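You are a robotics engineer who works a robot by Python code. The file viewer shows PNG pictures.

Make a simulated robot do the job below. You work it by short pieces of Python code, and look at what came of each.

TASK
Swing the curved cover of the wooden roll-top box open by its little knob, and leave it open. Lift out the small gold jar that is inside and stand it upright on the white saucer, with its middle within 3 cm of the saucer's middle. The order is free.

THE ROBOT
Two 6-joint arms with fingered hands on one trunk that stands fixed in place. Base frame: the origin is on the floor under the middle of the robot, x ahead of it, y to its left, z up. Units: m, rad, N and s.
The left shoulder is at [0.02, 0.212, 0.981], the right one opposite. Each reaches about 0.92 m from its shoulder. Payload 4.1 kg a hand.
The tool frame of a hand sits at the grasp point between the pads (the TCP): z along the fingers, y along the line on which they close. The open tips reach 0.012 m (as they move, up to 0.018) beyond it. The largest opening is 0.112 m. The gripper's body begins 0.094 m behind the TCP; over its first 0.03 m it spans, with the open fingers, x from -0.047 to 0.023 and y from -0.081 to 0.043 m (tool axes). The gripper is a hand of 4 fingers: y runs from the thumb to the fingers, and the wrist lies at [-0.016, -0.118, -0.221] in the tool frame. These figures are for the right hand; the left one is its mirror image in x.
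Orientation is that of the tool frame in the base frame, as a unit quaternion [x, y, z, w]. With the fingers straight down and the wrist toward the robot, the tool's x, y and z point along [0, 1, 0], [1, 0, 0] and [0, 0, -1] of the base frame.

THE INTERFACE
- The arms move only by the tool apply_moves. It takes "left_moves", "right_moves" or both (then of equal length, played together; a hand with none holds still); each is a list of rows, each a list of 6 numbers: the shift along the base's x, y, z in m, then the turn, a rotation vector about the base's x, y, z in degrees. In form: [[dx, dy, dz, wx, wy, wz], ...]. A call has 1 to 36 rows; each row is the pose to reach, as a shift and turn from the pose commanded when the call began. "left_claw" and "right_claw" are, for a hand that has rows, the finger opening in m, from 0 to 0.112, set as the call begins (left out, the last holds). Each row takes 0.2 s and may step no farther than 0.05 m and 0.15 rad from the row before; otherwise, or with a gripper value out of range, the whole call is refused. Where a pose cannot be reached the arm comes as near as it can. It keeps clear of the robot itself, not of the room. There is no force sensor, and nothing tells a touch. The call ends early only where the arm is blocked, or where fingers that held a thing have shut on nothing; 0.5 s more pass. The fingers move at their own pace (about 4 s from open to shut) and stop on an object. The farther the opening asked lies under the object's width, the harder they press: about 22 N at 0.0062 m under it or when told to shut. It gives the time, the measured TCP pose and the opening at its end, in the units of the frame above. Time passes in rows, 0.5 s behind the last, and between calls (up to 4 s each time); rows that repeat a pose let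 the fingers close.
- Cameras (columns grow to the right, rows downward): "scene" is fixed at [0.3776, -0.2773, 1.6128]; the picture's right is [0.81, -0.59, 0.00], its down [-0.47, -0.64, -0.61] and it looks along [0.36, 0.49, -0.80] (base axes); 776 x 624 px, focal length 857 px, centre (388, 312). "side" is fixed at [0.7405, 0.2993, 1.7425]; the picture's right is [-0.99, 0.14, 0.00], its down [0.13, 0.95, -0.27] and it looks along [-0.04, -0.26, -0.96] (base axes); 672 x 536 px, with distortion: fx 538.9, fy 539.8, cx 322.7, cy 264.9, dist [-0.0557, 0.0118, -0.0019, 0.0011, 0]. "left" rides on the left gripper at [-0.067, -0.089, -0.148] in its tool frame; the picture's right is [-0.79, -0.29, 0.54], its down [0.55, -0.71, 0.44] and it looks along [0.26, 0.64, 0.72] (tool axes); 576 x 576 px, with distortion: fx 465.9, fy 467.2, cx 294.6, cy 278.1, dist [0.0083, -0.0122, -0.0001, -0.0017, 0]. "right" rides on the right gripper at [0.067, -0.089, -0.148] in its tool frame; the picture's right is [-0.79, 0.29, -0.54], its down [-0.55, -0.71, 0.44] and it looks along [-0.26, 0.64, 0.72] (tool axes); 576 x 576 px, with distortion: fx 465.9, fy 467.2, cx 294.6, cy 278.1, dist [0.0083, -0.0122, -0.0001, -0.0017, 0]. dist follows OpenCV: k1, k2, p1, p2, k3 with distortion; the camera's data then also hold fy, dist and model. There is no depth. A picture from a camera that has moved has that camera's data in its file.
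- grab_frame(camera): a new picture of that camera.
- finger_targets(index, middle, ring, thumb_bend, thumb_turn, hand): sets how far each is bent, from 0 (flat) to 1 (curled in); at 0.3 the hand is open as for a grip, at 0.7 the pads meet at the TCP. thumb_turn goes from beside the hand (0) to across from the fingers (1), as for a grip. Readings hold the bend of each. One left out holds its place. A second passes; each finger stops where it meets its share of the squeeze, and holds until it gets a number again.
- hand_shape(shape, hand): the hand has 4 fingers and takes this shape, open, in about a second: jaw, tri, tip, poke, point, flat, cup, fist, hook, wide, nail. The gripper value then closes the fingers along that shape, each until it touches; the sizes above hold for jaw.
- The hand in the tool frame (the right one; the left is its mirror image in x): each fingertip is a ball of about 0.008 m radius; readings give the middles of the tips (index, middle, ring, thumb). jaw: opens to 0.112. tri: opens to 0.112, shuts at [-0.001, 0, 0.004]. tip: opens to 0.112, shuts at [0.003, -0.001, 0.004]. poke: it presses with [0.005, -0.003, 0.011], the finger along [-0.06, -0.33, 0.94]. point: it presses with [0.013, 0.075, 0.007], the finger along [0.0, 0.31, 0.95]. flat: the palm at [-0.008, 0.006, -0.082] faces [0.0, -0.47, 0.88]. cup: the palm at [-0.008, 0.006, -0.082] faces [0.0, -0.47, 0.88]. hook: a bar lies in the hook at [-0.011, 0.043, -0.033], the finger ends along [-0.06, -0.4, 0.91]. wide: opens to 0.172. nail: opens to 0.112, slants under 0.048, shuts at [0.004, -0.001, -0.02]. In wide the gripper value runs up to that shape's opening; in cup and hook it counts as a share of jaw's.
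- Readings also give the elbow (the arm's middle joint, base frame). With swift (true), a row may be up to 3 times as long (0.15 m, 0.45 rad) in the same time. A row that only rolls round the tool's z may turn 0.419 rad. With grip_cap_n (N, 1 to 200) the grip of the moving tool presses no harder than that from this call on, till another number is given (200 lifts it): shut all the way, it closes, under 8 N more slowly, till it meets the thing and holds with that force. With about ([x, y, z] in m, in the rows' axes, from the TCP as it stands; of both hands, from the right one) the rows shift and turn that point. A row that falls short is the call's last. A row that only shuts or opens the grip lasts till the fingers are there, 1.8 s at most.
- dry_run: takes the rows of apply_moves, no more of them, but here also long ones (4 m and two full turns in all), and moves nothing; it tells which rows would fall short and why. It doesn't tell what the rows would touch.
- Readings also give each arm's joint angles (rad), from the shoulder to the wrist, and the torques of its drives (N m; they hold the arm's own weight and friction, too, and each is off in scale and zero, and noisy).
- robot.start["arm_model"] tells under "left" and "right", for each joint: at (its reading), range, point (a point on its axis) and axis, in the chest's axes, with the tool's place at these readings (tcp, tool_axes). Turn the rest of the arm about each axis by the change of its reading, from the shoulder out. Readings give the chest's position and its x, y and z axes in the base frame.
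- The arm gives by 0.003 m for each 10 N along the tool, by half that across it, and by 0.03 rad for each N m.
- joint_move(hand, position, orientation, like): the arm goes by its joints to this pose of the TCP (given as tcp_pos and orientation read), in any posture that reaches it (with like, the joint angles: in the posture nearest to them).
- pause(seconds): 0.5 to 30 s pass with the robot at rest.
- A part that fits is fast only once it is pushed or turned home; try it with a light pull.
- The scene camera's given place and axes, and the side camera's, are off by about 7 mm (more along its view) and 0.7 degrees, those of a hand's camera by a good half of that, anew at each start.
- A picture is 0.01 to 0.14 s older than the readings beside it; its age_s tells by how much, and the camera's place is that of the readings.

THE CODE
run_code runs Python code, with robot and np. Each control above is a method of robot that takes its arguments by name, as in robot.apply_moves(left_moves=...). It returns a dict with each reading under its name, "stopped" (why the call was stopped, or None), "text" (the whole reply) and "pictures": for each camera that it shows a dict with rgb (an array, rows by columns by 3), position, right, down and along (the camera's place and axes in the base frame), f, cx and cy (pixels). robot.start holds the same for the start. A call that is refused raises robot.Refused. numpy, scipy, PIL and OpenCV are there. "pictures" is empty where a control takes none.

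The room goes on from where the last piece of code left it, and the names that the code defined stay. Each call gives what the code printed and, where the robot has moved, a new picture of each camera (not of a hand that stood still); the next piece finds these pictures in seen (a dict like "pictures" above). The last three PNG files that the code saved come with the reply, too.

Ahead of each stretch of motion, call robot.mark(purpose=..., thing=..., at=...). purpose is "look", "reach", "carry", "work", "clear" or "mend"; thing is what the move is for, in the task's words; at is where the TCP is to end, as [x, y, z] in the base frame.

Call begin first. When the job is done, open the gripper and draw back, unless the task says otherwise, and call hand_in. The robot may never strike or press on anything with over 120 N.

Request:
begin()

```text
The code runs in /workdir/runs/start0.
time_s: 0.0
left_tcp_pos: [0.4505, 0.2299, 1.0846]
left_orientation: [0.697, 0.717, 0.001, -0.001]
left_width: 0.1114
left_shape: jaw
left_bend: [0.3, 0.3, 0.3, 0.3, 0.97]
left_fingertips: [[-0.013, 0.0633, 0.0043], [0.0106, 0.0641, 0.004], [0.0349, 0.0644, 0.0001], [0.0007, -0.0643, 0.0017]]
left_joint angles: [-0.389, -0.009, 0.0, 2.058, -0.829, 0.74, 0.833]
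left_joint torques: [-3.01, -6.53, -0.03, -7.34, -1.24, -0.64, 0.1]
left_elbow: [0.0508, 0.3268, 1.3358]
right_tcp_pos: [0.5173, -0.1485, 1.0476]
right_orientation: [0.696, 0.718, 0.0, 0.001]
right_width: 0.1119
right_shape: jaw
right_bend: [0.3, 0.3, 0.3, 0.3, 0.97]
right_fingertips: [[0.012, 0.0624, 0.0043], [-0.0108, 0.0643, 0.0047], [-0.0334, 0.0638, -0.0005], [0.0002, -0.0638, 0.0024]]
right_joint angles: [-0.445, 0.241, 0.0, 1.965, -0.949, 0.648, 0.995]
right_joint torques: [-4.66, -9.57, -0.19, -6.68, -1.17, -0.47, 0.13]
right_elbow: [0.1326, -0.2829, 1.332]
chest position: [0.0003, 0.0006, 0.9798]
chest axes: [[1.0, 0.0, 0.0], [0.0, 1.0, 0.0], [0.0, 0.0, 1.0]]
at 0 s; pictures: scene, right, left, side
```

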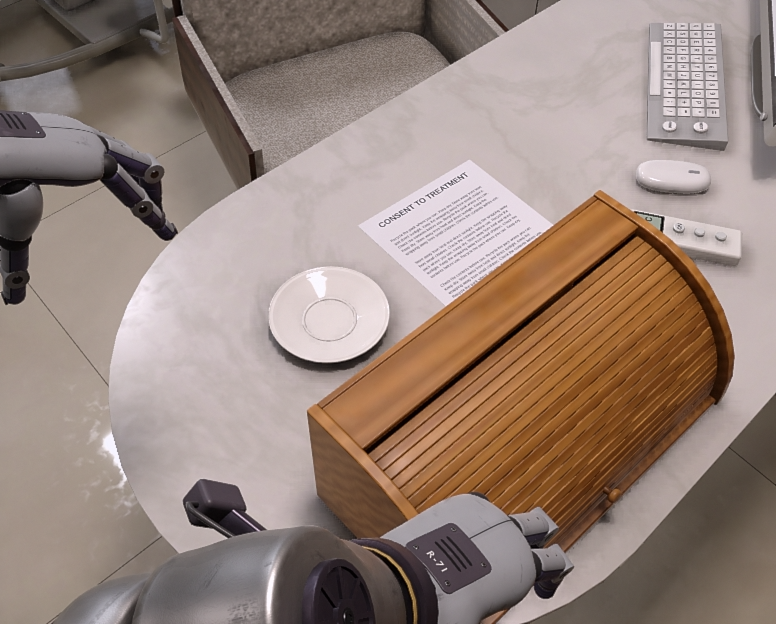

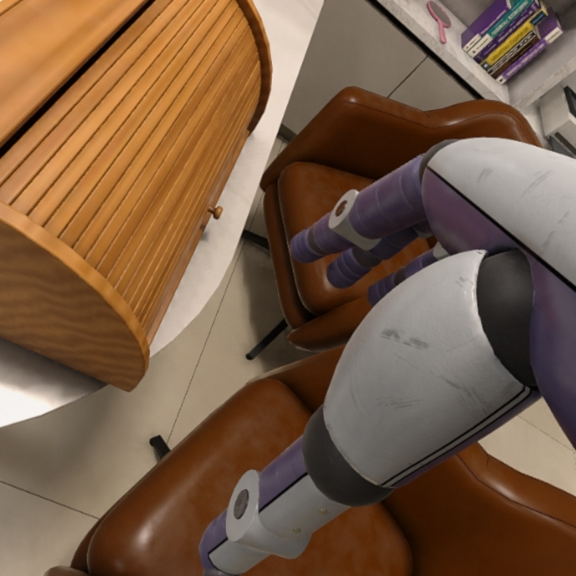

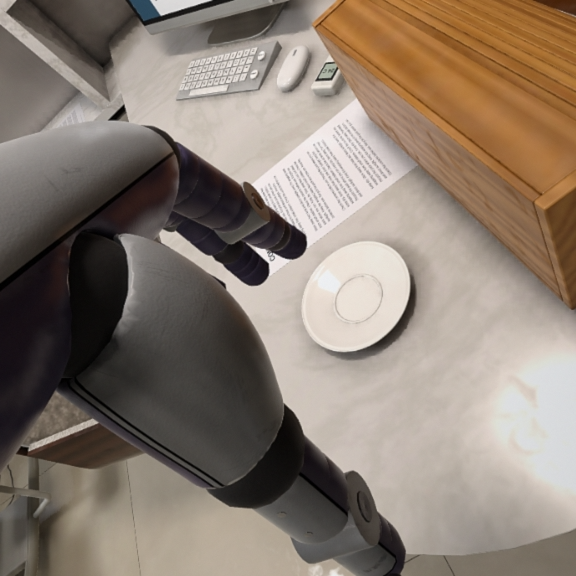

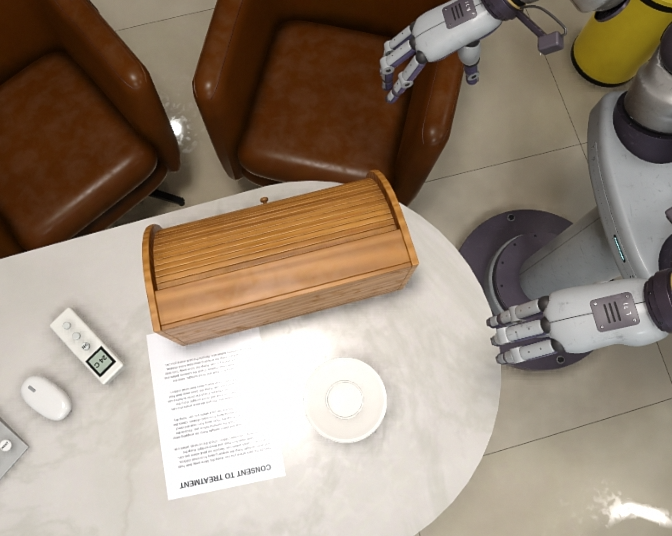

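```python
import cv2, json
from PIL import Image
S=robot.start
print(S.keys())
P=S['pictures']
for k,v in P.items():
    print(k,{a:(b if a!='rgb' else b.shape) for a,b in v.items()})
print(json.dumps(S['arm_model'],default=lambda o:o.tolist()))
def crop(p,box,s,name):
    im=Image.fromarray(np.asarray(p['rgb']).astype(np.uint8)).crop(box)
    im=im.resize((int(im.width*s),int(im.height*s)),Image.BICUBIC); im.save(name)
for k,v in P.items(): Image.fromarray(v['rgb']).save(f'start_{k}.jpg',quality=98)
crop(P['scene'],(560,440,680,560),7,'a.png')
crop(P['side'],(204,150,324,270),7,'b.png')
crop(P['right'],(156,152,276,272),7,'c.png')
```

```text
dict_keys(['stopped', 'text', 'time_s', 'left_tcp_pos', 'left_orientation', 'left_width', 'left_shape', 'left_bend', 'left_fingertips', 'left_joint angles', 'left_joint torques', 'left_elbow', 'right_tcp_pos', 'right_orientation', 'right_width', 'right_shape', 'right_bend', 'right_fingertips', 'right_joint angles', 'right_joint torques', 'right_elbow', 'chest position', 'chest axes', 'pictures', 'arm_model'])
scene {'position': array([ 0.3776, -0.2773,  1.6128]), 'right': array([ 0.8092, -0.5876,  0.    ]), 'down': array([-0.4676, -0.644 , -0.6055]), 'along': array([ 0.3558,  0.49  , -0.7958]), 'f': 857.2, 'cx': 388.0, 'cy': 312.0, 'age_s': 0.113, 'rgb': (624, 776, 3)}
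right {'position': array([ 0.4252, -0.0845,  1.1959]), 'right': array([ 0.3103, -0.7836,  0.5382]), 'down': array([-0.693 , -0.574 , -0.4361]), 'along': array([ 0.6507, -0.2377, -0.7212]), 'f': 465.9, 'cx': 294.6, 'cy': 278.1, 'fy': 467.2, 'dist': array([ 0.0083, -0.0122, -0.0001, -0.0017,  0.    ]), 'model': 'radial', 'age_s': 0.119, 'rgb': (576, 576, 3)}
left {'position': array([0.363 , 0.1605, 1.2331]), 'right': array([-0.2642, -0.8001, -0.5386]), 'down': array([-0.7257,  0.5327, -0.4354]), 'along': array([ 0.6353,  0.2758, -0.7214]), 'f': 465.9, 'cx': 294.6, 'cy': 278.1, 'fy': 467.2, 'dist': array([ 0.0083, -0.0122, -0.0001, -0.0017,  0.    ]), 'model': 'radial', 'age_s': 0.119, 'rgb': (576, 576, 3)}
side {'position': array([0.7405, 0.2993, 1.7425]), 'right': array([-0.9908,  0.1355,  0.    ]), 'down': array([ 0.1306,  0.9548, -0.267 ]), 'along': array([-0.0362, -0.2645, -0.9637]), 'f': 538.9, 'cx': 322.7, 'cy': 264.9, 'fy': 539.8, 'dist': array([-0.0557,  0.0118, -0.0019,  0.0011,  0.    ]), 'model': 'radial', 'age_s': 0.116, 'rgb': (536, 672, 3)}
{"left": {"at": [-0.38921, -0.0089, 0.0, 2.05862, -0.82955, 0.73915, 0.83235], "range": [[-2.25147, 2.25147], [-1.46608, 2.05949], [0.0, 0.0], [0.03491, 2.56563], [-2.86234, 2.86234], [-2.00713, 2.00713], [-3.00197, 3.00197]], "point": [[0.02, 0.1566, -0.1514], [0.02, 0.2119, 0.0], [0.0191, 0.2506, 0.1048], [0.0505, 0.3279, 0.3542], [0.1398, 0.2904, 0.3582], [0.3323, 0.243, 0.3254], [0.3744, 0.2442, 0.2695]], "axis": [[0.0, 0.3429, 0.9394], [0.3794, 0.8691, -0.3173], [0.0, 0.0, 0.0], [0.3794, 0.8691, -0.3173], [-0.8212, 0.4743, 0.3174], [0.5707, 0.6902, 0.4449], [-0.6015, -0.0176, 0.7987]], "slides": [false, false, false, false, false, false, false], "tcp": [0.4509, 0.2299, 0.1041], "tool_axes": [[-0.0294, 0.9996, -0.0002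], [0.9996, 0.0294, -0.0001], [-0.0001, -0.0002, -1.0]]}, "right": {"at": [-0.44419, 0.24138, 0.0, 1.96489, -0.94859, 0.64822, 0.99554], "range": [[-2.25147, 2.25147], [-1.46608, 2.05949], [0.0, 0.0], [0.03491, 2.56563], [-2.86234, 2.86234], [-2.00713, 2.00713], [-3.00197, 3.00197]], "point": [[0.02, -0.1566, -0.1514], [0.02, -0.2119, 0.0], [0.0441, -0.2383, 0.1058], [0.1322, -0.2827, 0.3497], [0.217, -0.2366, 0.3409], [0.3986, -0.1684, 0.2886], [0.4408, -0.1672, 0.2327]], "axis": [[0.0, 0.3429, -0.9394], [-0.4297, 0.8482, 0.3096], [0.0, 0.0, 0.0], [-0.4297, 0.8482, 0.3096], [0.7267, 0.5284, -0.439], [-0.686, 0.5239, -0.5049], [0.6015, 0.0179, -0.7987]], "slides": [false, false, false, false, false, false, false], "tcp": [0.5163, -0.1484, 0.0673], "tool_axes": [[-0.0297, 0.9996, 0.0], [0.9996, 0.0297, -0.0001], [-0.0001, 0.0, -1.0]]}}
at 0 s; pictures: a.png, b.png, c.png
```

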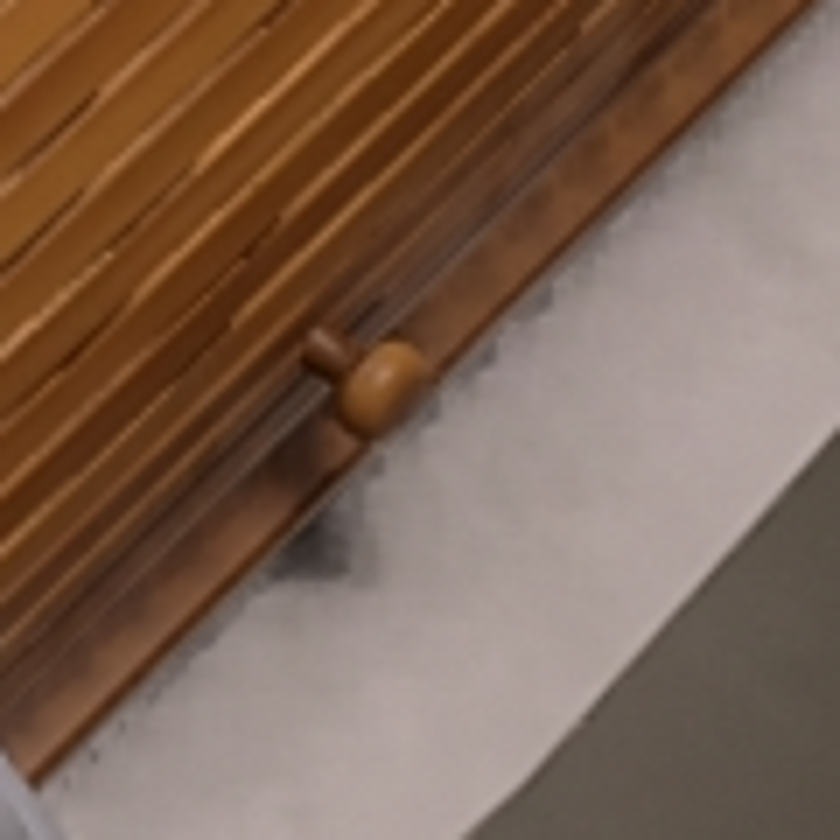

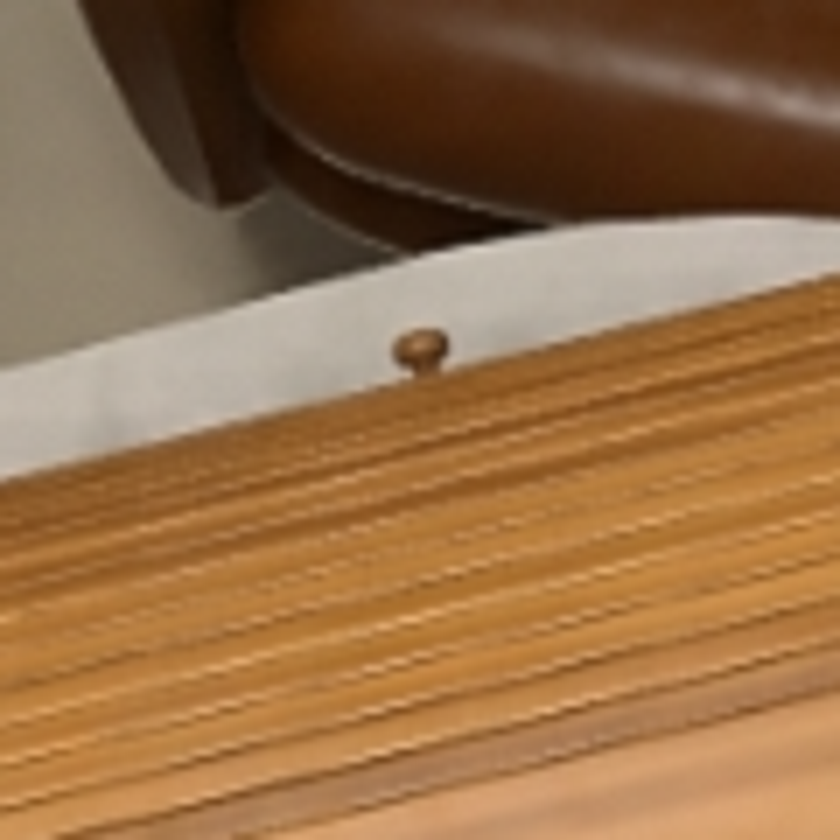

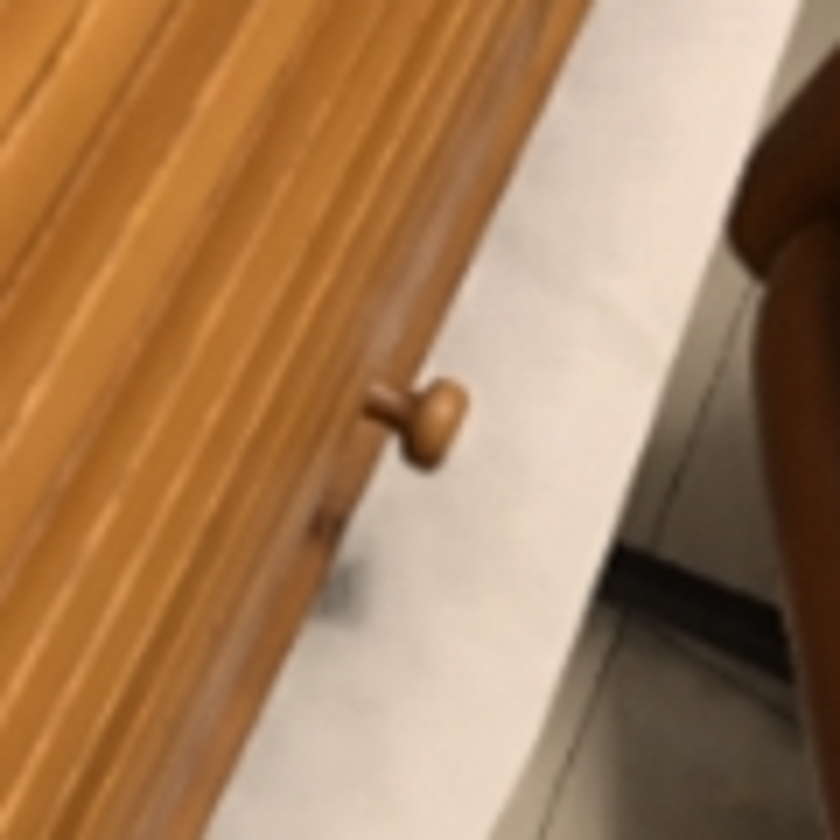

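```python
from PIL import ImageDraw
def gcrop(p,box,s,name,step=10,pts=None,gain=1.0):
    a=np.clip(np.asarray(p['rgb']).astype(float)*gain,0,255).astype(np.uint8)
    im=Image.fromarray(a).crop(box)
    im=im.resize((int(im.width*s),int(im.height*s)),Image.BICUBIC)
    d=ImageDraw.Draw(im)
    for x in range(-(-box[0]//step)*step,box[2],step):
        X=(x+.5-box[0])*s; d.line([(X,0),(X,8)],fill=(0,255,0)); d.text((X+2,8),str(x),fill=(0,255,0))
    for y in range(-(-box[1]//step)*step,box[3],step):
        Y=(y+.5-box[1])*s; d.line([(0,Y),(8,Y)],fill=(0,255,0)); d.text((10,Y-5),str(y),fill=(0,255,0))
    if pts is not None:
        for q in pts:
            X=(q[0]+.5-box[0])*s;Y=(q[1]+.5-box[1])*s
            d.ellipse([X-2,Y-2,X+2,Y+2],outline=(0,255,255))
    if name: im.save(name)
    return im
def Kd(p):
    K=np.array([[p['f'],0,p['cx']],[0,p.get('fy',p['f']),p['cy']],[0,0,1.]])
    return K,np.array(p.get('dist',np.zeros(5)),float)
def Rc(p): return np.array([p['right'],p['down'],p['along']]).T
def ray(p,uv):
    K,d=Kd(p); n=cv2.undistortPoints(np.array([[uv]],float),K,d)[0,0]
    v=Rc(p)@np.array([n[0],n[1],1]); return np.array(p['position']),v/np.linalg.norm(v)
def proj(p,X):
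    K,d=Kd(p); Xc=(np.atleast_2d(X)-p['position'])@Rc(p)
    return cv2.projectPoints(Xc.astype(float),np.zeros(3),np.zeros(3),K,d)[0][:,0]
def tri(obs):
    A=np.zeros((3,3));b=np.zeros(3)
    for p,uv in obs:
        o,v=ray(p,uv);M=np.eye(3)-np.outer(v,v);A+=M;b+=M@o
    X=np.linalg.solve(A,b)
    return X,[np.round(proj(p,X)[0]-uv,1) for p,uv in obs]
def onz(p,uv,z):
    o,v=ray(p,uv); return o+v*(z-o[2])/v[2]
np.set_printoptions(precision=4,suppress=True)
print(tri([(P['scene'],(560+383/7-.5,440+388/7-.5)),(P['side'],(204+421/7-.5,150+348/7-.5)),(P['right'],(156+436/7-.5,152+425/7-.5))]))
gcrop(P['scene'],(260,250,480,560),4,'a.png',20)
gcrop(P['scene'],(560,150,776,430),4,'b.png',20)
gcrop(P['side'],(130,160,430,360),4,'c.png',20)
```

```text
(array([ 0.7963, -0.1015,  0.7953]), [array([ 1.8, -2.9]), array([1. , 0.7]), array([0.8, 2.3])])
at 0 s; pictures: a.png, b.png, c.png
```

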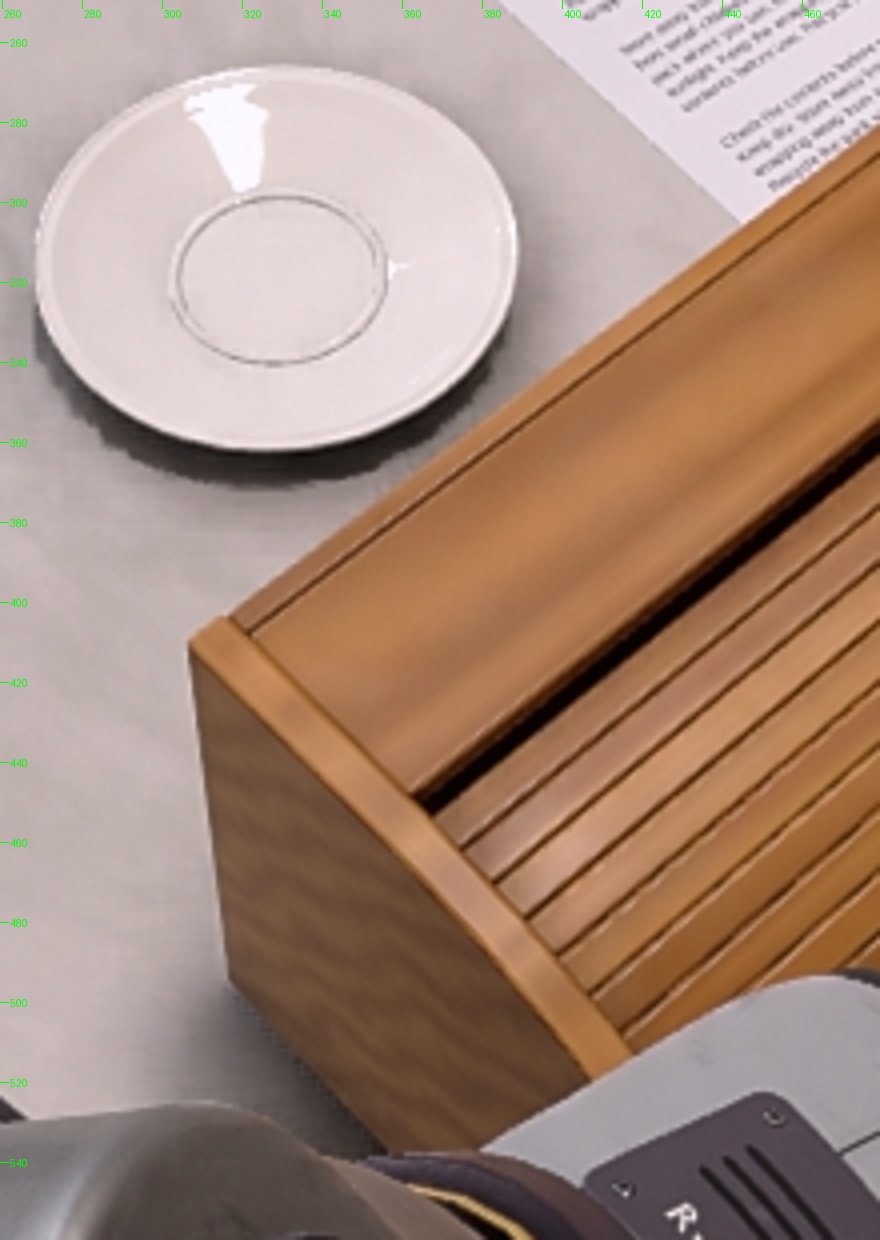

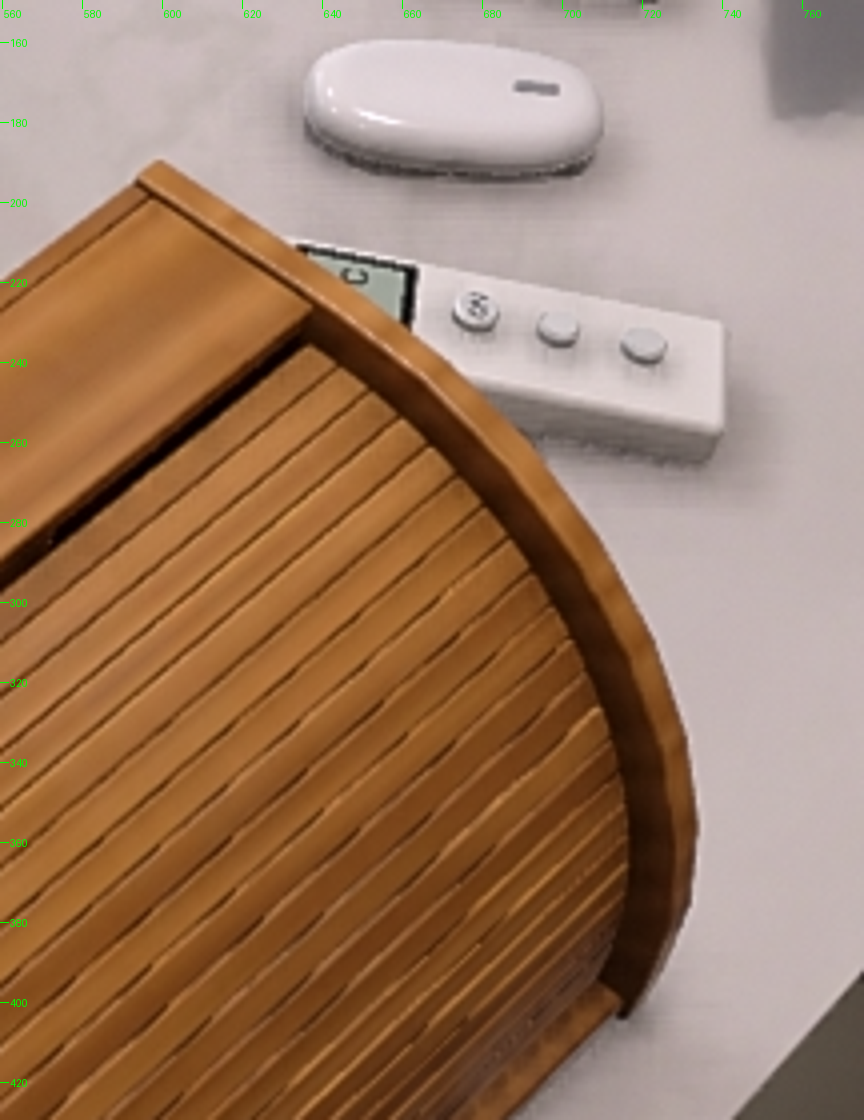

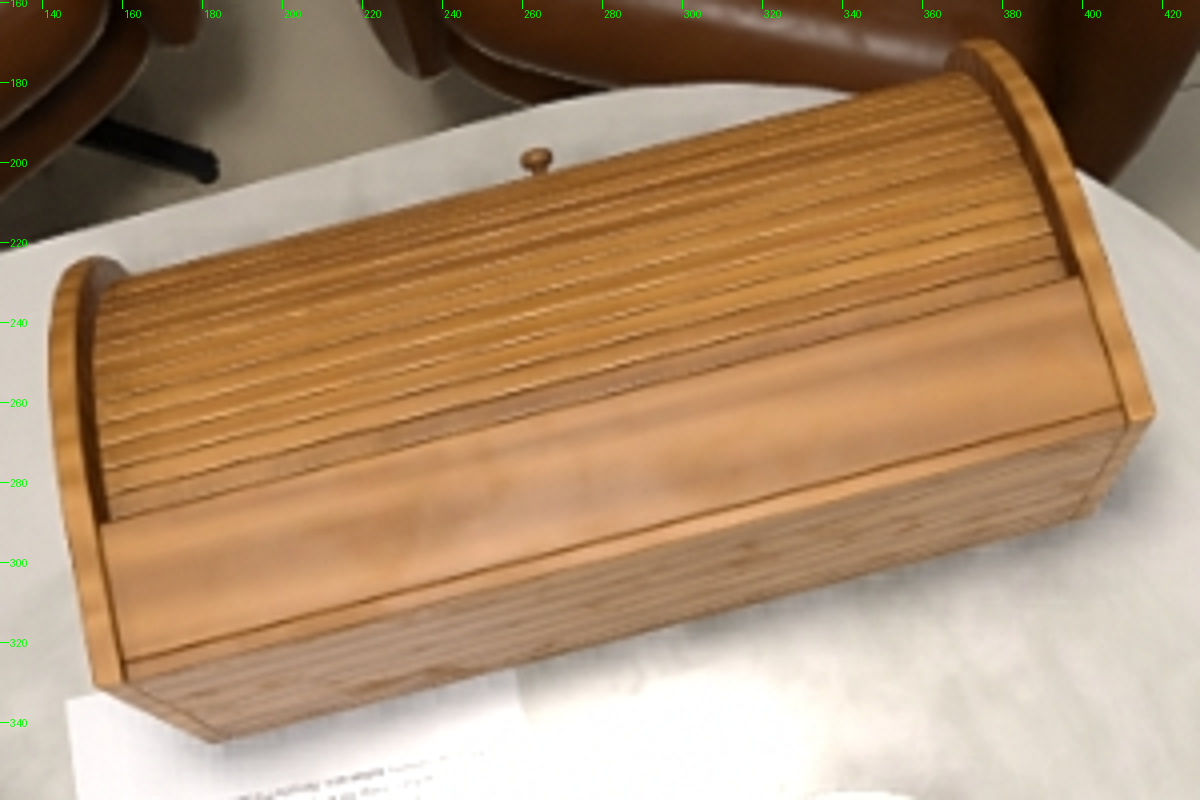

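```python
gcrop(P['left'],(240,0,576,360),3.5,'a.png',20)
gcrop(P['right'],(0,0,300,430),3,'b.png',20)
gcrop(P['side'],(0,290,400,510),3.5,'c.png',20,gain=0.85)
```

```text
at 0 s; pictures: a.png, b.png, c.png
```

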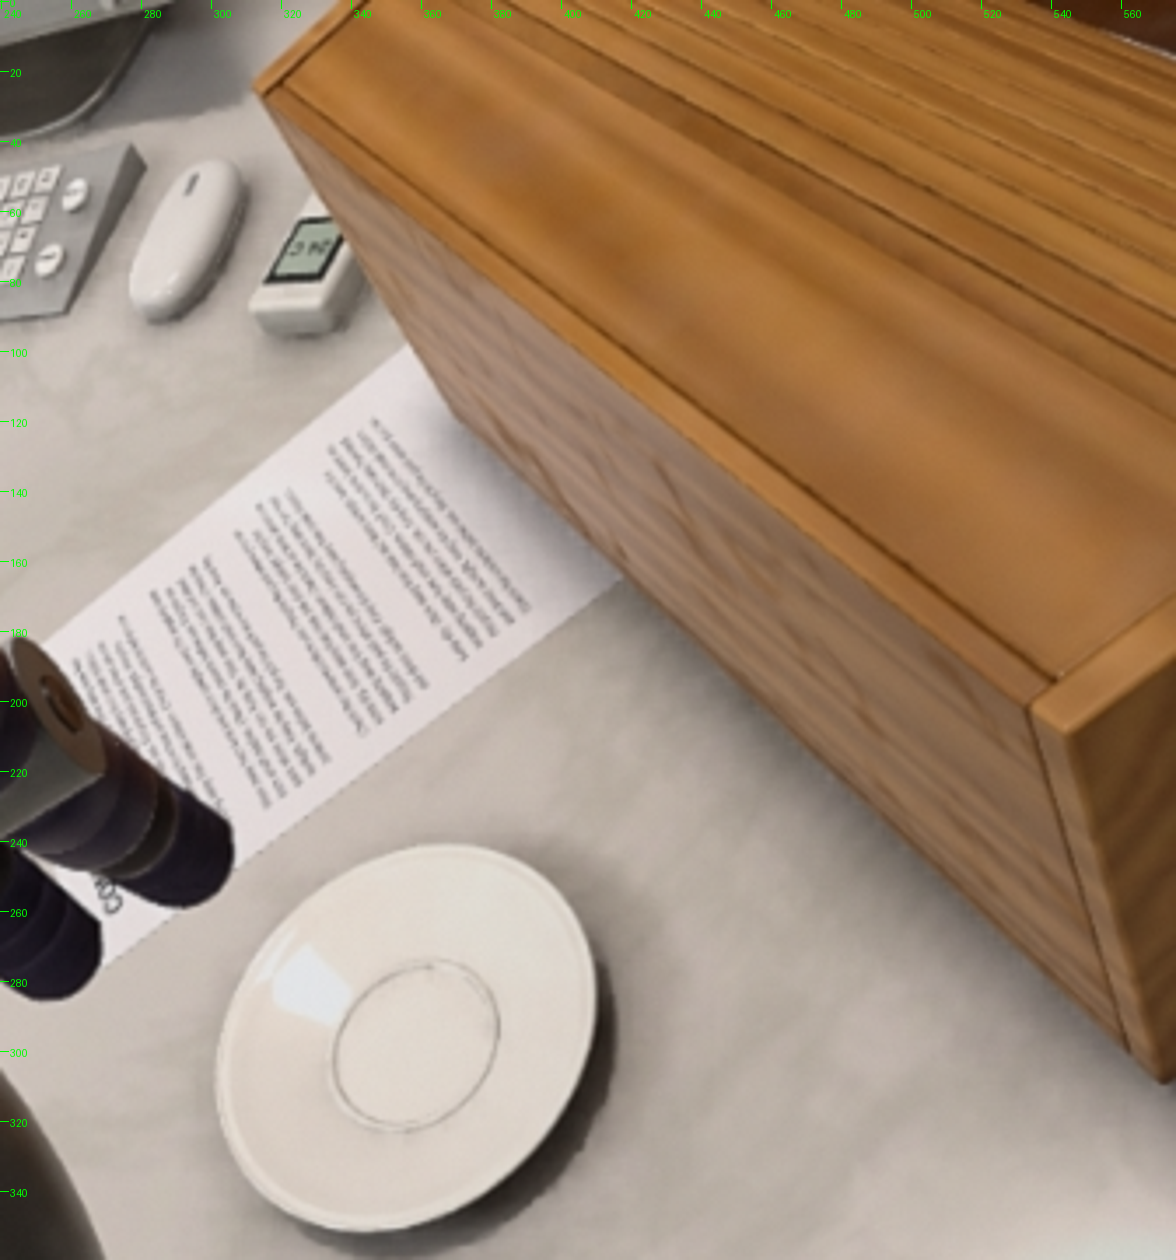

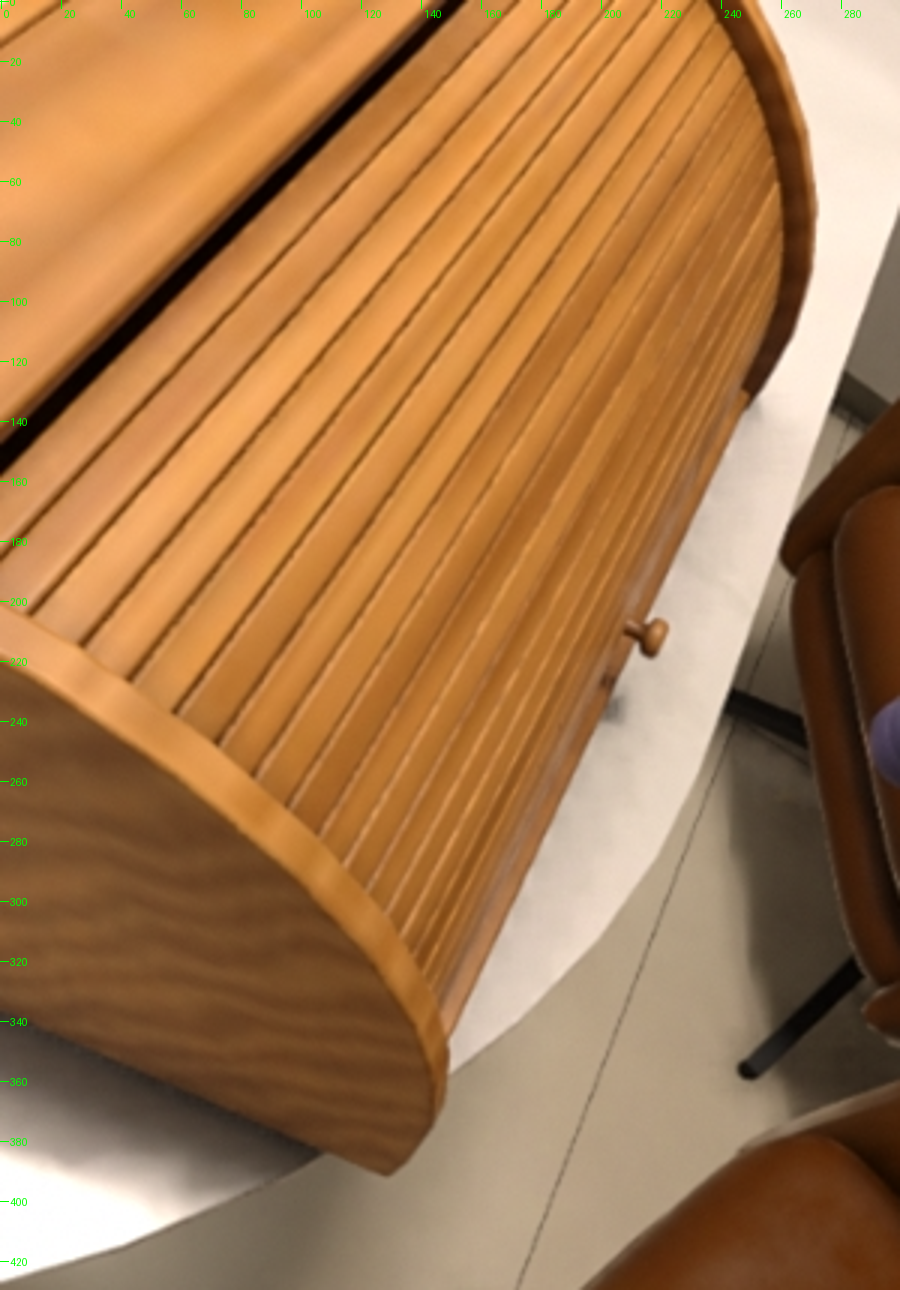

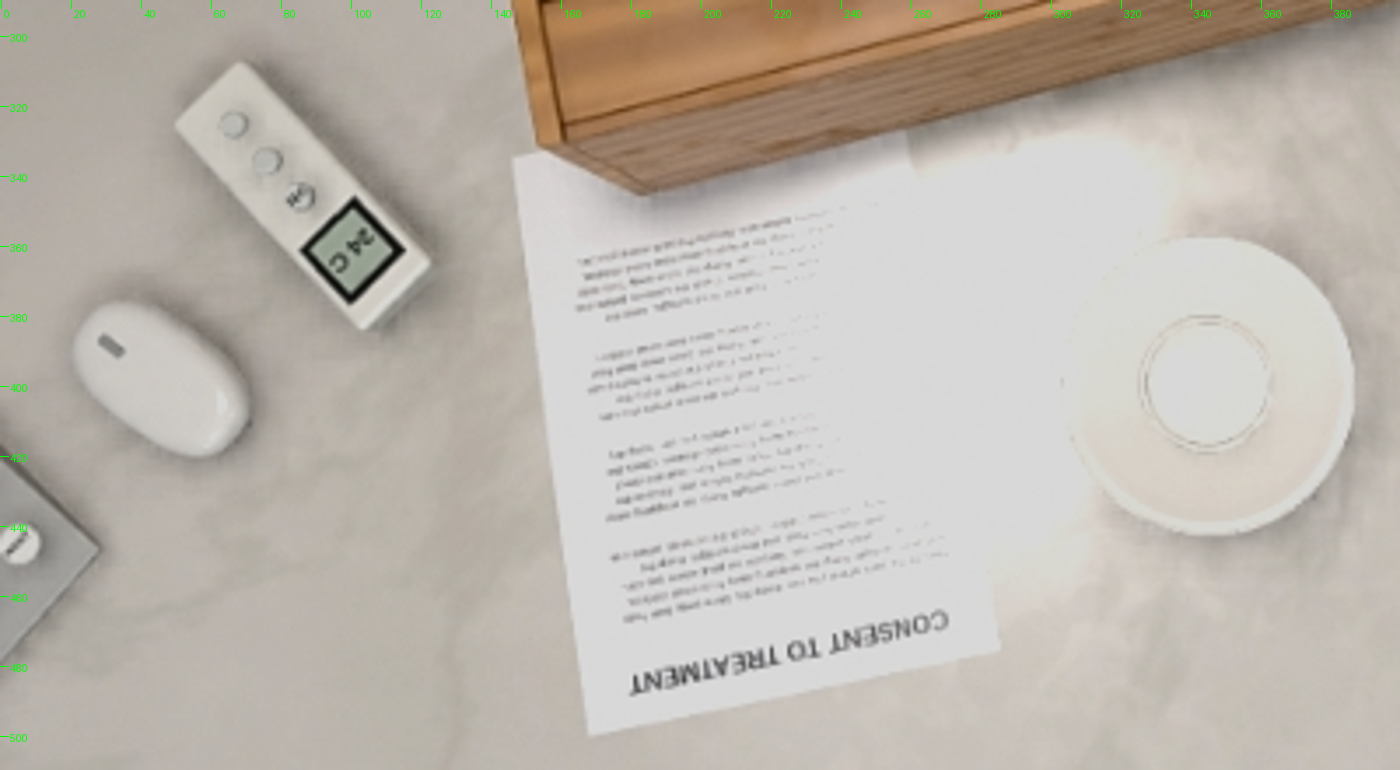

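```python
from scipy.optimize import least_squares
from scipy.spatial.transform import Rotation as Rot
def c(x0,y0,s,x,y): return np.array([x0+x/s-.5,y0+y/s-.5])
OBS={
'A':dict(scene=c(260,250,4,190,645),side=c(130,160,4,1153,414),left=c(240,0,3.5,1068,733)),
'B':dict(scene=c(260,250,4,229,980),side=c(130,160,4,1093,514),left=c(240,0,3.5,1165,1085)),
'C':dict(scene=c(560,150,4,160,160),side=c(130,160,4,95,685),left=c(240,0,3.5,253,87)),
'D':dict(side=c(130,160,4,213,744),left=c(240,0,3.5,455,415)),
'E':dict(right=c(0,0,3,388,1177)),
'F':dict(scene=c(560,150,4,622,1020),right=c(0,0,3,750,405)),
'sau':dict(scene=c(260,250,4,280,280),side=c(0,290,3.5,1207,383),left=c(240,0,3.5,416,1045)),
'p1':dict(scene=np.array([358.5,225.5]),side=c(0,290,3.5,1000,649)),
'p2':dict(scene=np.array([470,159.5]),side=c(0,290,3.5,589,735)),
'wheel':dict(scene=c(560,150,4,537,88),side=c(0,290,3.5,111,346),left=c(240,0,3.5,193,184)),
'b1':dict(scene=c(560,150,4,476,309),side=c(0,290,3.5,300,196)),
'b2':dict(scene=c(560,150,4,558,326),side=c(0,290,3.5,267,160)),
'b3':dict(scene=c(560,150,4,644,343),side=c(0,290,3.5,233,124)),
'knob':dict(scene=c(560,440,7,383,388),side=c(204,150,7,421,348),right=c(156,152,7,436,425)),
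'T1':dict(scene=c(560,150,4,312,302),side=c(130,160,4,102,524)),
'T2':dict(scene=c(260,250,4,412,793),side=c(130,160,4,1079,275)),
}
for k,o in OBS.items():
    if len(o)>1: print(k,tri([(P[a],b) for a,b in o.items()]))
def tips(r,h):
    R=Rot.from_quat(r[h+'_orientation']).as_matrix()
    return np.array(r[h+'_tcp_pos'])+np.array(r[h+'_fingertips'])@R.T
T=np.vstack([tips(S,'left'),tips(S,'right')])
gcrop(P['scene'],(0,120,220,330),4,'a.png',20,pts=proj(P['scene'],T),gain=1.4)
gcrop(P['side'],(360,0,600,380),3.5,'b.png',20,pts=proj(P['side'],T),gain=1.3)
gcrop(P['right'],(180,180,460,576),3,'c.png',20,pts=proj(P['right'],T[4:]),gain=1.3)
```

```text
A (array([0.5575, 0.091 , 0.9293]), [array([4. , 1.9]), array([ 2.4, -1.8]), array([-8.6,  2.9])])
B (array([0.5557, 0.0915, 0.7548]), [array([4.1, 1.3]), array([ 2.3, -1.2]), array([-6.1,  1.6])])
C (array([0.9786, 0.1409, 0.9286]), [array([2.6, 1.4]), array([ 1.1, -2.3]), array([-4.3,  2.8])])
D (array([0.9815, 0.1394, 0.7473]), [array([-0.6, -2.6]), array([-2.2,  2.5])])
F (array([ 0.9869, -0.0789,  0.7621]), [array([-1.3, -3.9]), array([1.3, 3.1])])
sau (array([0.6961, 0.2774, 0.7577]), [array([3.6, 1.9]), array([ 1.4, -1.4]), array([-4.6,  1.9])])
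p1 (array([0.8176, 0.3942, 0.754 ]), [array([ 1.3, -0.1]), array([0.9, 0.5])])
p2 (array([1.0249, 0.4085, 0.7517]), [array([ 0.8, -0.2]), array([0.6, 0.3])])
wheel (array([1.25  , 0.1851, 0.7729]), [array([3.1, 0.3]), array([ 1.4, -2.9]), array([-3.4,  2.9])])
b1 (array([1.1501, 0.1266, 0.7746]), [array([ 1.2, -0.4]), array([0.7, 0.4])])
b2 (array([1.1672, 0.1056, 0.774 ]), [array([ 1.3, -0.4]), array([0.8, 0.5])])
b3 (array([1.1852, 0.0841, 0.7732]), [array([ 1.4, -0.4]), array([0.9, 0.5])])
knob (array([ 0.7963, -0.1015,  0.7953]), [array([ 1.8, -2.9]), array([1. , 0.7]), array([0.8, 2.3])])
T1 (array([0.9744, 0.0814, 0.9271]), [array([ 0.3, -0.1]), array([0.2, 0.1])])
T2 (array([0.578 , 0.0332, 0.927 ]), [array([ 2.9, -0.3]), array([1.5, 0.6])])
at 0 s; pictures: a.png, b.png, c.png
```

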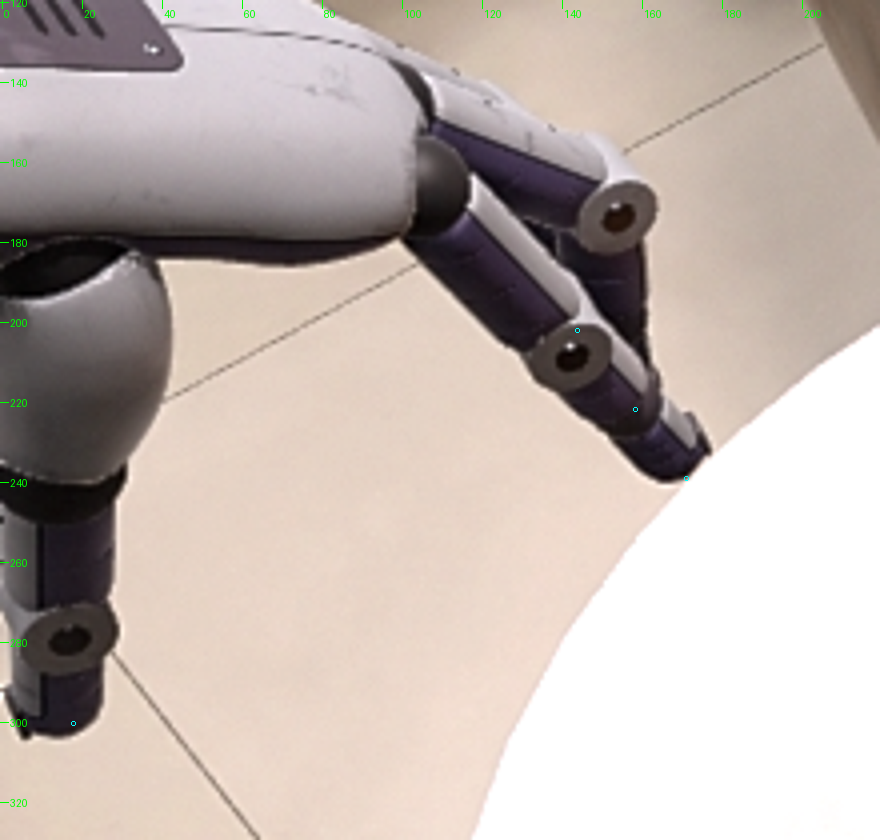

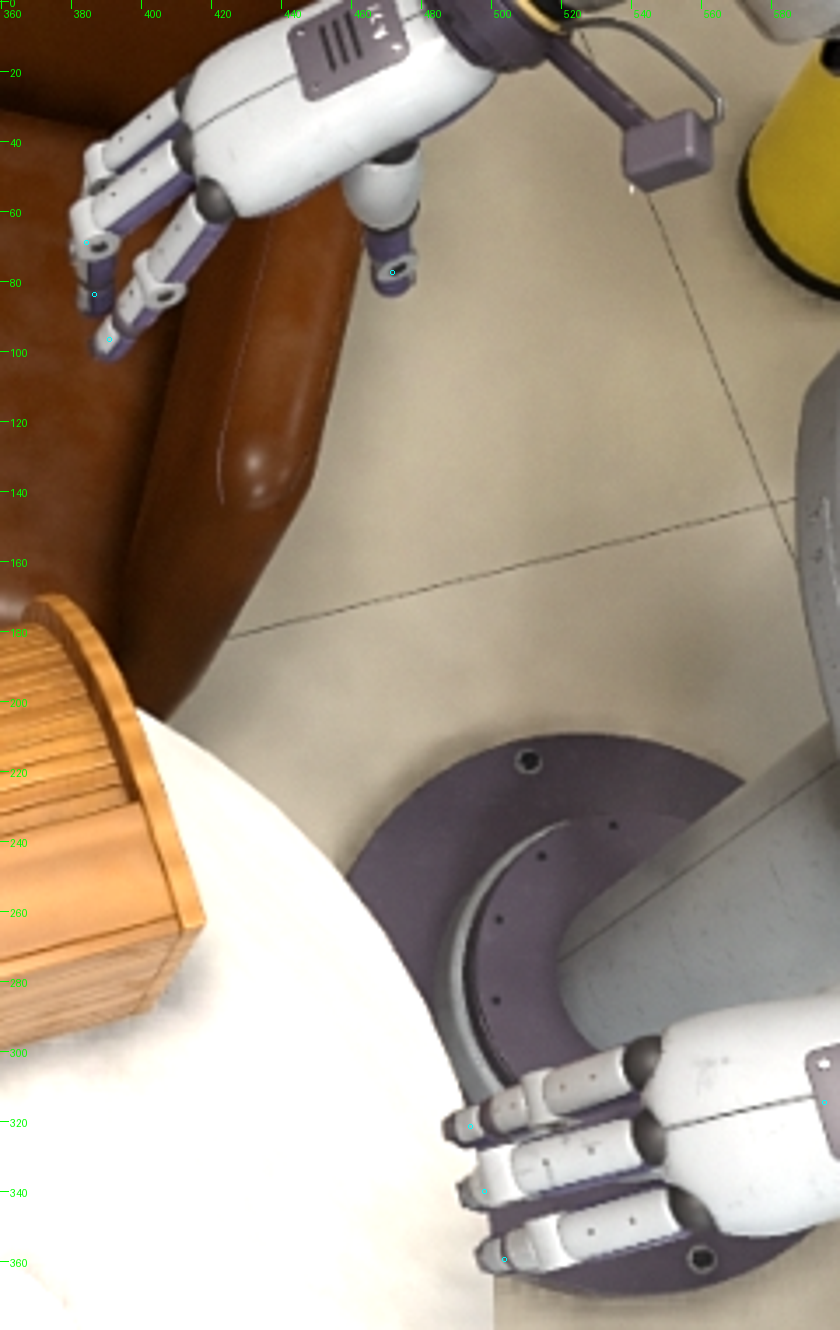

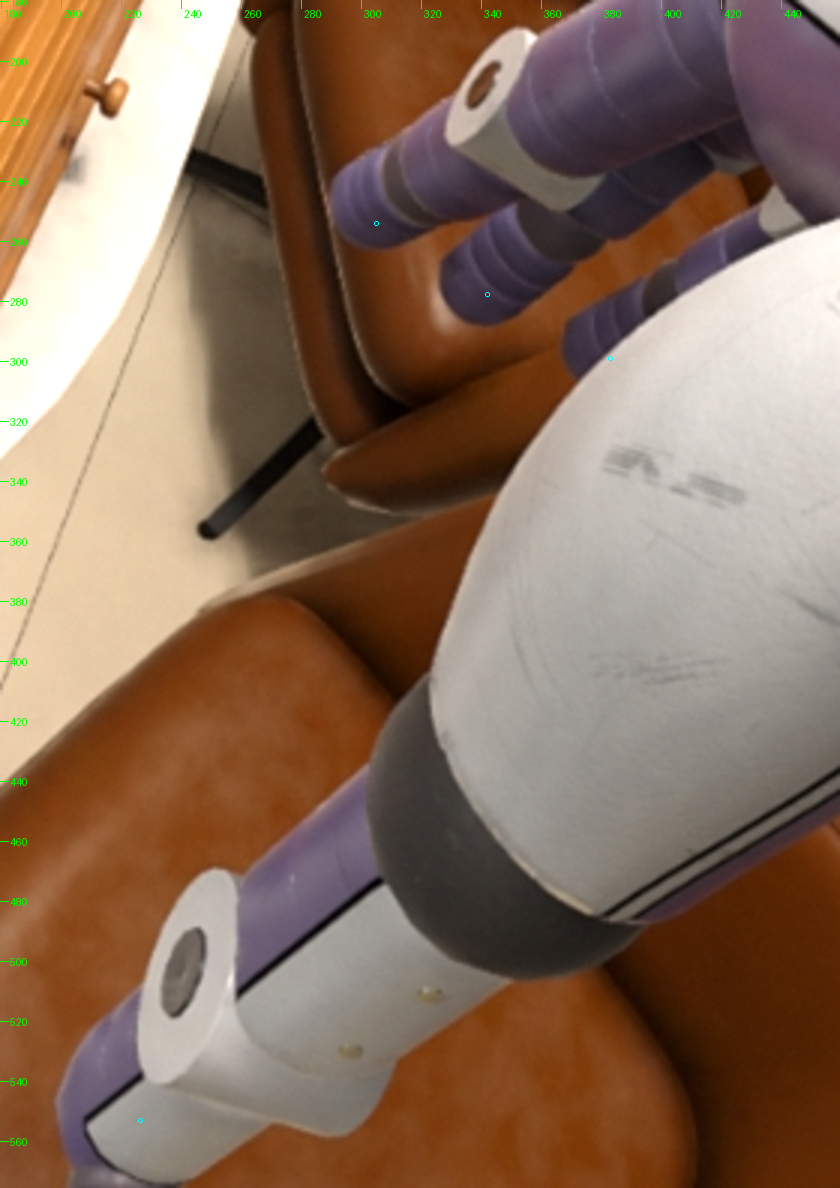

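```python
TL,TR=tips(S,'left'),tips(S,'right')
CTRL=[('scene',TL[0],c(0,120,4,668,447)),('scene',TL[3],c(0,120,4,62,699)),
('side',TR[0],c(360,0,3.5,109,343)),('side',TR[1],c(360,0,3.5,95,298)),('side',TR[3],c(360,0,3.5,392,277)),
('side',TL[0],c(360,0,3.5,465,1128)),('side',TL[1],c(360,0,3.5,479,1192)),('side',TL[2],c(360,0,3.5,498,1255)),
('right',TR[0],c(180,180,3,377,203)),('right',TR[1],c(180,180,3,486,280)),('right',TR[3],c(180,180,3,138,1102)),
('left',TL[0],c(240,0,3.5,181,854)),('left',TL[1],c(240,0,3.5,48,946))]
cams=['scene','side','left','right']
def corr(p,d):
    R=Rc(p); q=dict(p); q['position']=np.array(p['position'])+R@d[:3]
    R2=R@Rot.from_rotvec(d[3:]).as_matrix(); q['right'],q['down'],q['along']=R2.T; return q
free=['sau','wheel','b1','b2','b3']
def model(x):
    ox,oy,zt,yaw,L,Dp,H,tw,kv,kz,tv=x[24:35]
    u=np.array([np.cos(yaw),np.sin(yaw),0]);v=np.array([-u[1],u[0],0]);z=np.array([0,0,1.]);o=np.array([ox,oy,zt])
    f=lambda a,b,c_:o+a*u+b*v+c_*z
    X=dict(A=f(-L/2,0,H),B=f(-L/2,0,0),C=f(L/2,0,H),D=f(L/2,0,0),E=f(-L/2,-Dp,0),F=f(L/2-tw,-Dp,0),knob=f(0,-kv,kz),T1=f(L/2-tw,-tv,H-.001),T2=f(-L/2+tw,-tv,H-.001))
    X['p1']=np.array([x[35],x[36],zt]);X['p2']=np.array([x[37],x[38],zt])
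    for i,k in enumerate(free): X[k]=x[39+3*i:42+3*i]
    return X,f
def res(x):
    C={k:corr(P[k],x[6*i:6*i+6]) for i,k in enumerate(cams)}
    X,f=model(x); r=[]
    for k,o in OBS.items():
        for a,b in o.items(): r+=list((proj(C[a],X[k])[0]-b)/0.7)
    for a,Y,b in CTRL: r+=list((proj(C[a],Y)[0]-b)/(1.5 if a in('scene','side') else 2.5))
    for i,k in enumerate(cams):
        s=1 if i<2 else .55
        r+=list(x[6*i:6*i+3]/(s*np.array([.005,.005,.008])))+list(x[6*i+3:6*i+6]/(s*.008))
    return np.array(r)
x0=np.r_[np.zeros(24),[.768,.116,.752,.118,.425,.22,.177,.01,.22,.043,.06],[.8176,.394,1.025,.408],np.concatenate([tri([(P[a],b) for a,b in OBS[k].items()])[0] for k in free])]
sol=least_squares(res,x0,x_scale=.01); x=sol.x
print(sol.cost,len(sol.fun)); print(x[:24].reshape(4,6)); print(x[24:35])
cov=np.linalg.inv(sol.jac.T@sol.jac); print(np.sqrt(np.diag(cov))[24:35])
X,fb=model(x); print(X); print(np.round(sol.fun,1))
CD={k:x[6*i:6*i+6].copy() for i,k in enumerate(cams)}
C0={k:corr(P[k],CD[k]) for k in cams}
```

```text
18.599541642786164 124
[[-0.0006  0.0049  0.0035  0.0026  0.0038 -0.0081]
 [-0.0008  0.0007 -0.003   0.0012  0.0024 -0.0006]
 [-0.0018  0.0033  0.0034 -0.003  -0.006  -0.0057]
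 [-0.0003  0.0015  0.0024 -0.0079  0.003  -0.0018]]
[0.7689 0.1182 0.7499 0.1235 0.426  0.2259 0.1763 0.0122 0.2244 0.0422
 0.0628]
[0.0014 0.0008 0.0023 0.0022 0.0017 0.0011 0.0012 0.0005 0.001  0.0012
 0.0006]
{'A': array([0.5575, 0.092 , 0.9262]), 'B': array([0.5575, 0.092 , 0.7499]), 'C': array([0.9803, 0.1444, 0.9262]), 'D': array([0.9803, 0.1444, 0.7499]), 'E': array([ 0.5853, -0.1322,  0.7499]), 'F': array([ 0.996 , -0.0813,  0.7499]), 'knob': array([ 0.7965, -0.1044,  0.7921]), 'T1': array([0.9759, 0.0806, 0.9252]), 'T2': array([0.5774, 0.0311, 0.9252]), 'p1': array([0.8184, 0.3939, 0.7499]), 'p2': array([1.0257, 0.4082, 0.7499]), 'sau': array([0.6967, 0.2794, 0.754 ]), 'wheel': array([1.2525, 0.1895, 0.7711]), 'b1': array([1.1501, 0.126 , 0.7759]), 'b2': array([1.1669, 0.1051, 0.7756]), 'b3': array([1.1848, 0.0837, 0.7751])}
[-0.2 -0.6  1.4 -0.4 -0.1  0.6  1.5  0.  -0.3  0.   0.4 -0.8 -0.3 -0.3
  0.4  0.5 -0.3  0.  -0.9 -0.1 -0.1 -0.5  0.3 -0.  -0.7 -0.1 -0.4  1.2
  0.3  0.2  0.2 -0.2 -0.5  0.1 -0.4 -0.1 -0.4 -0.3 -0.4 -0.2 -0.3 -0.4
  0.2 -0.3  0.1 -0.4 -0.1  0.5  0.  -0.   0.   0.   0.2 -0.   0.2  0.1
  0.2 -0.1  0.3  0.2 -0.2  0.5  0.4  0.6  0.4 -0.5  0.   0.7 -1.1  0.1
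 -0.2 -0.1  0.6  0.2  1.   1.3 -1.3 -0.7 -0.5  0.1 -0.7  0.1 -0.7 -0.1
  0.  -0.4  0.  -0.1  0.1  0.6 -0.3 -0.2  0.1 -0.7 -0.4  0.4  0.5  0.1
 -0.1  0.1 -0.1  1.   0.4  0.3  0.5 -1.  -0.2  0.1 -0.4  0.2  0.3 -0.1
 -0.7  1.2  0.8 -0.7 -1.4 -1.3 -0.1  0.5  0.5 -1.8  0.7 -0.4]
at 0 s; pictures: none, as the robot has not moved
```

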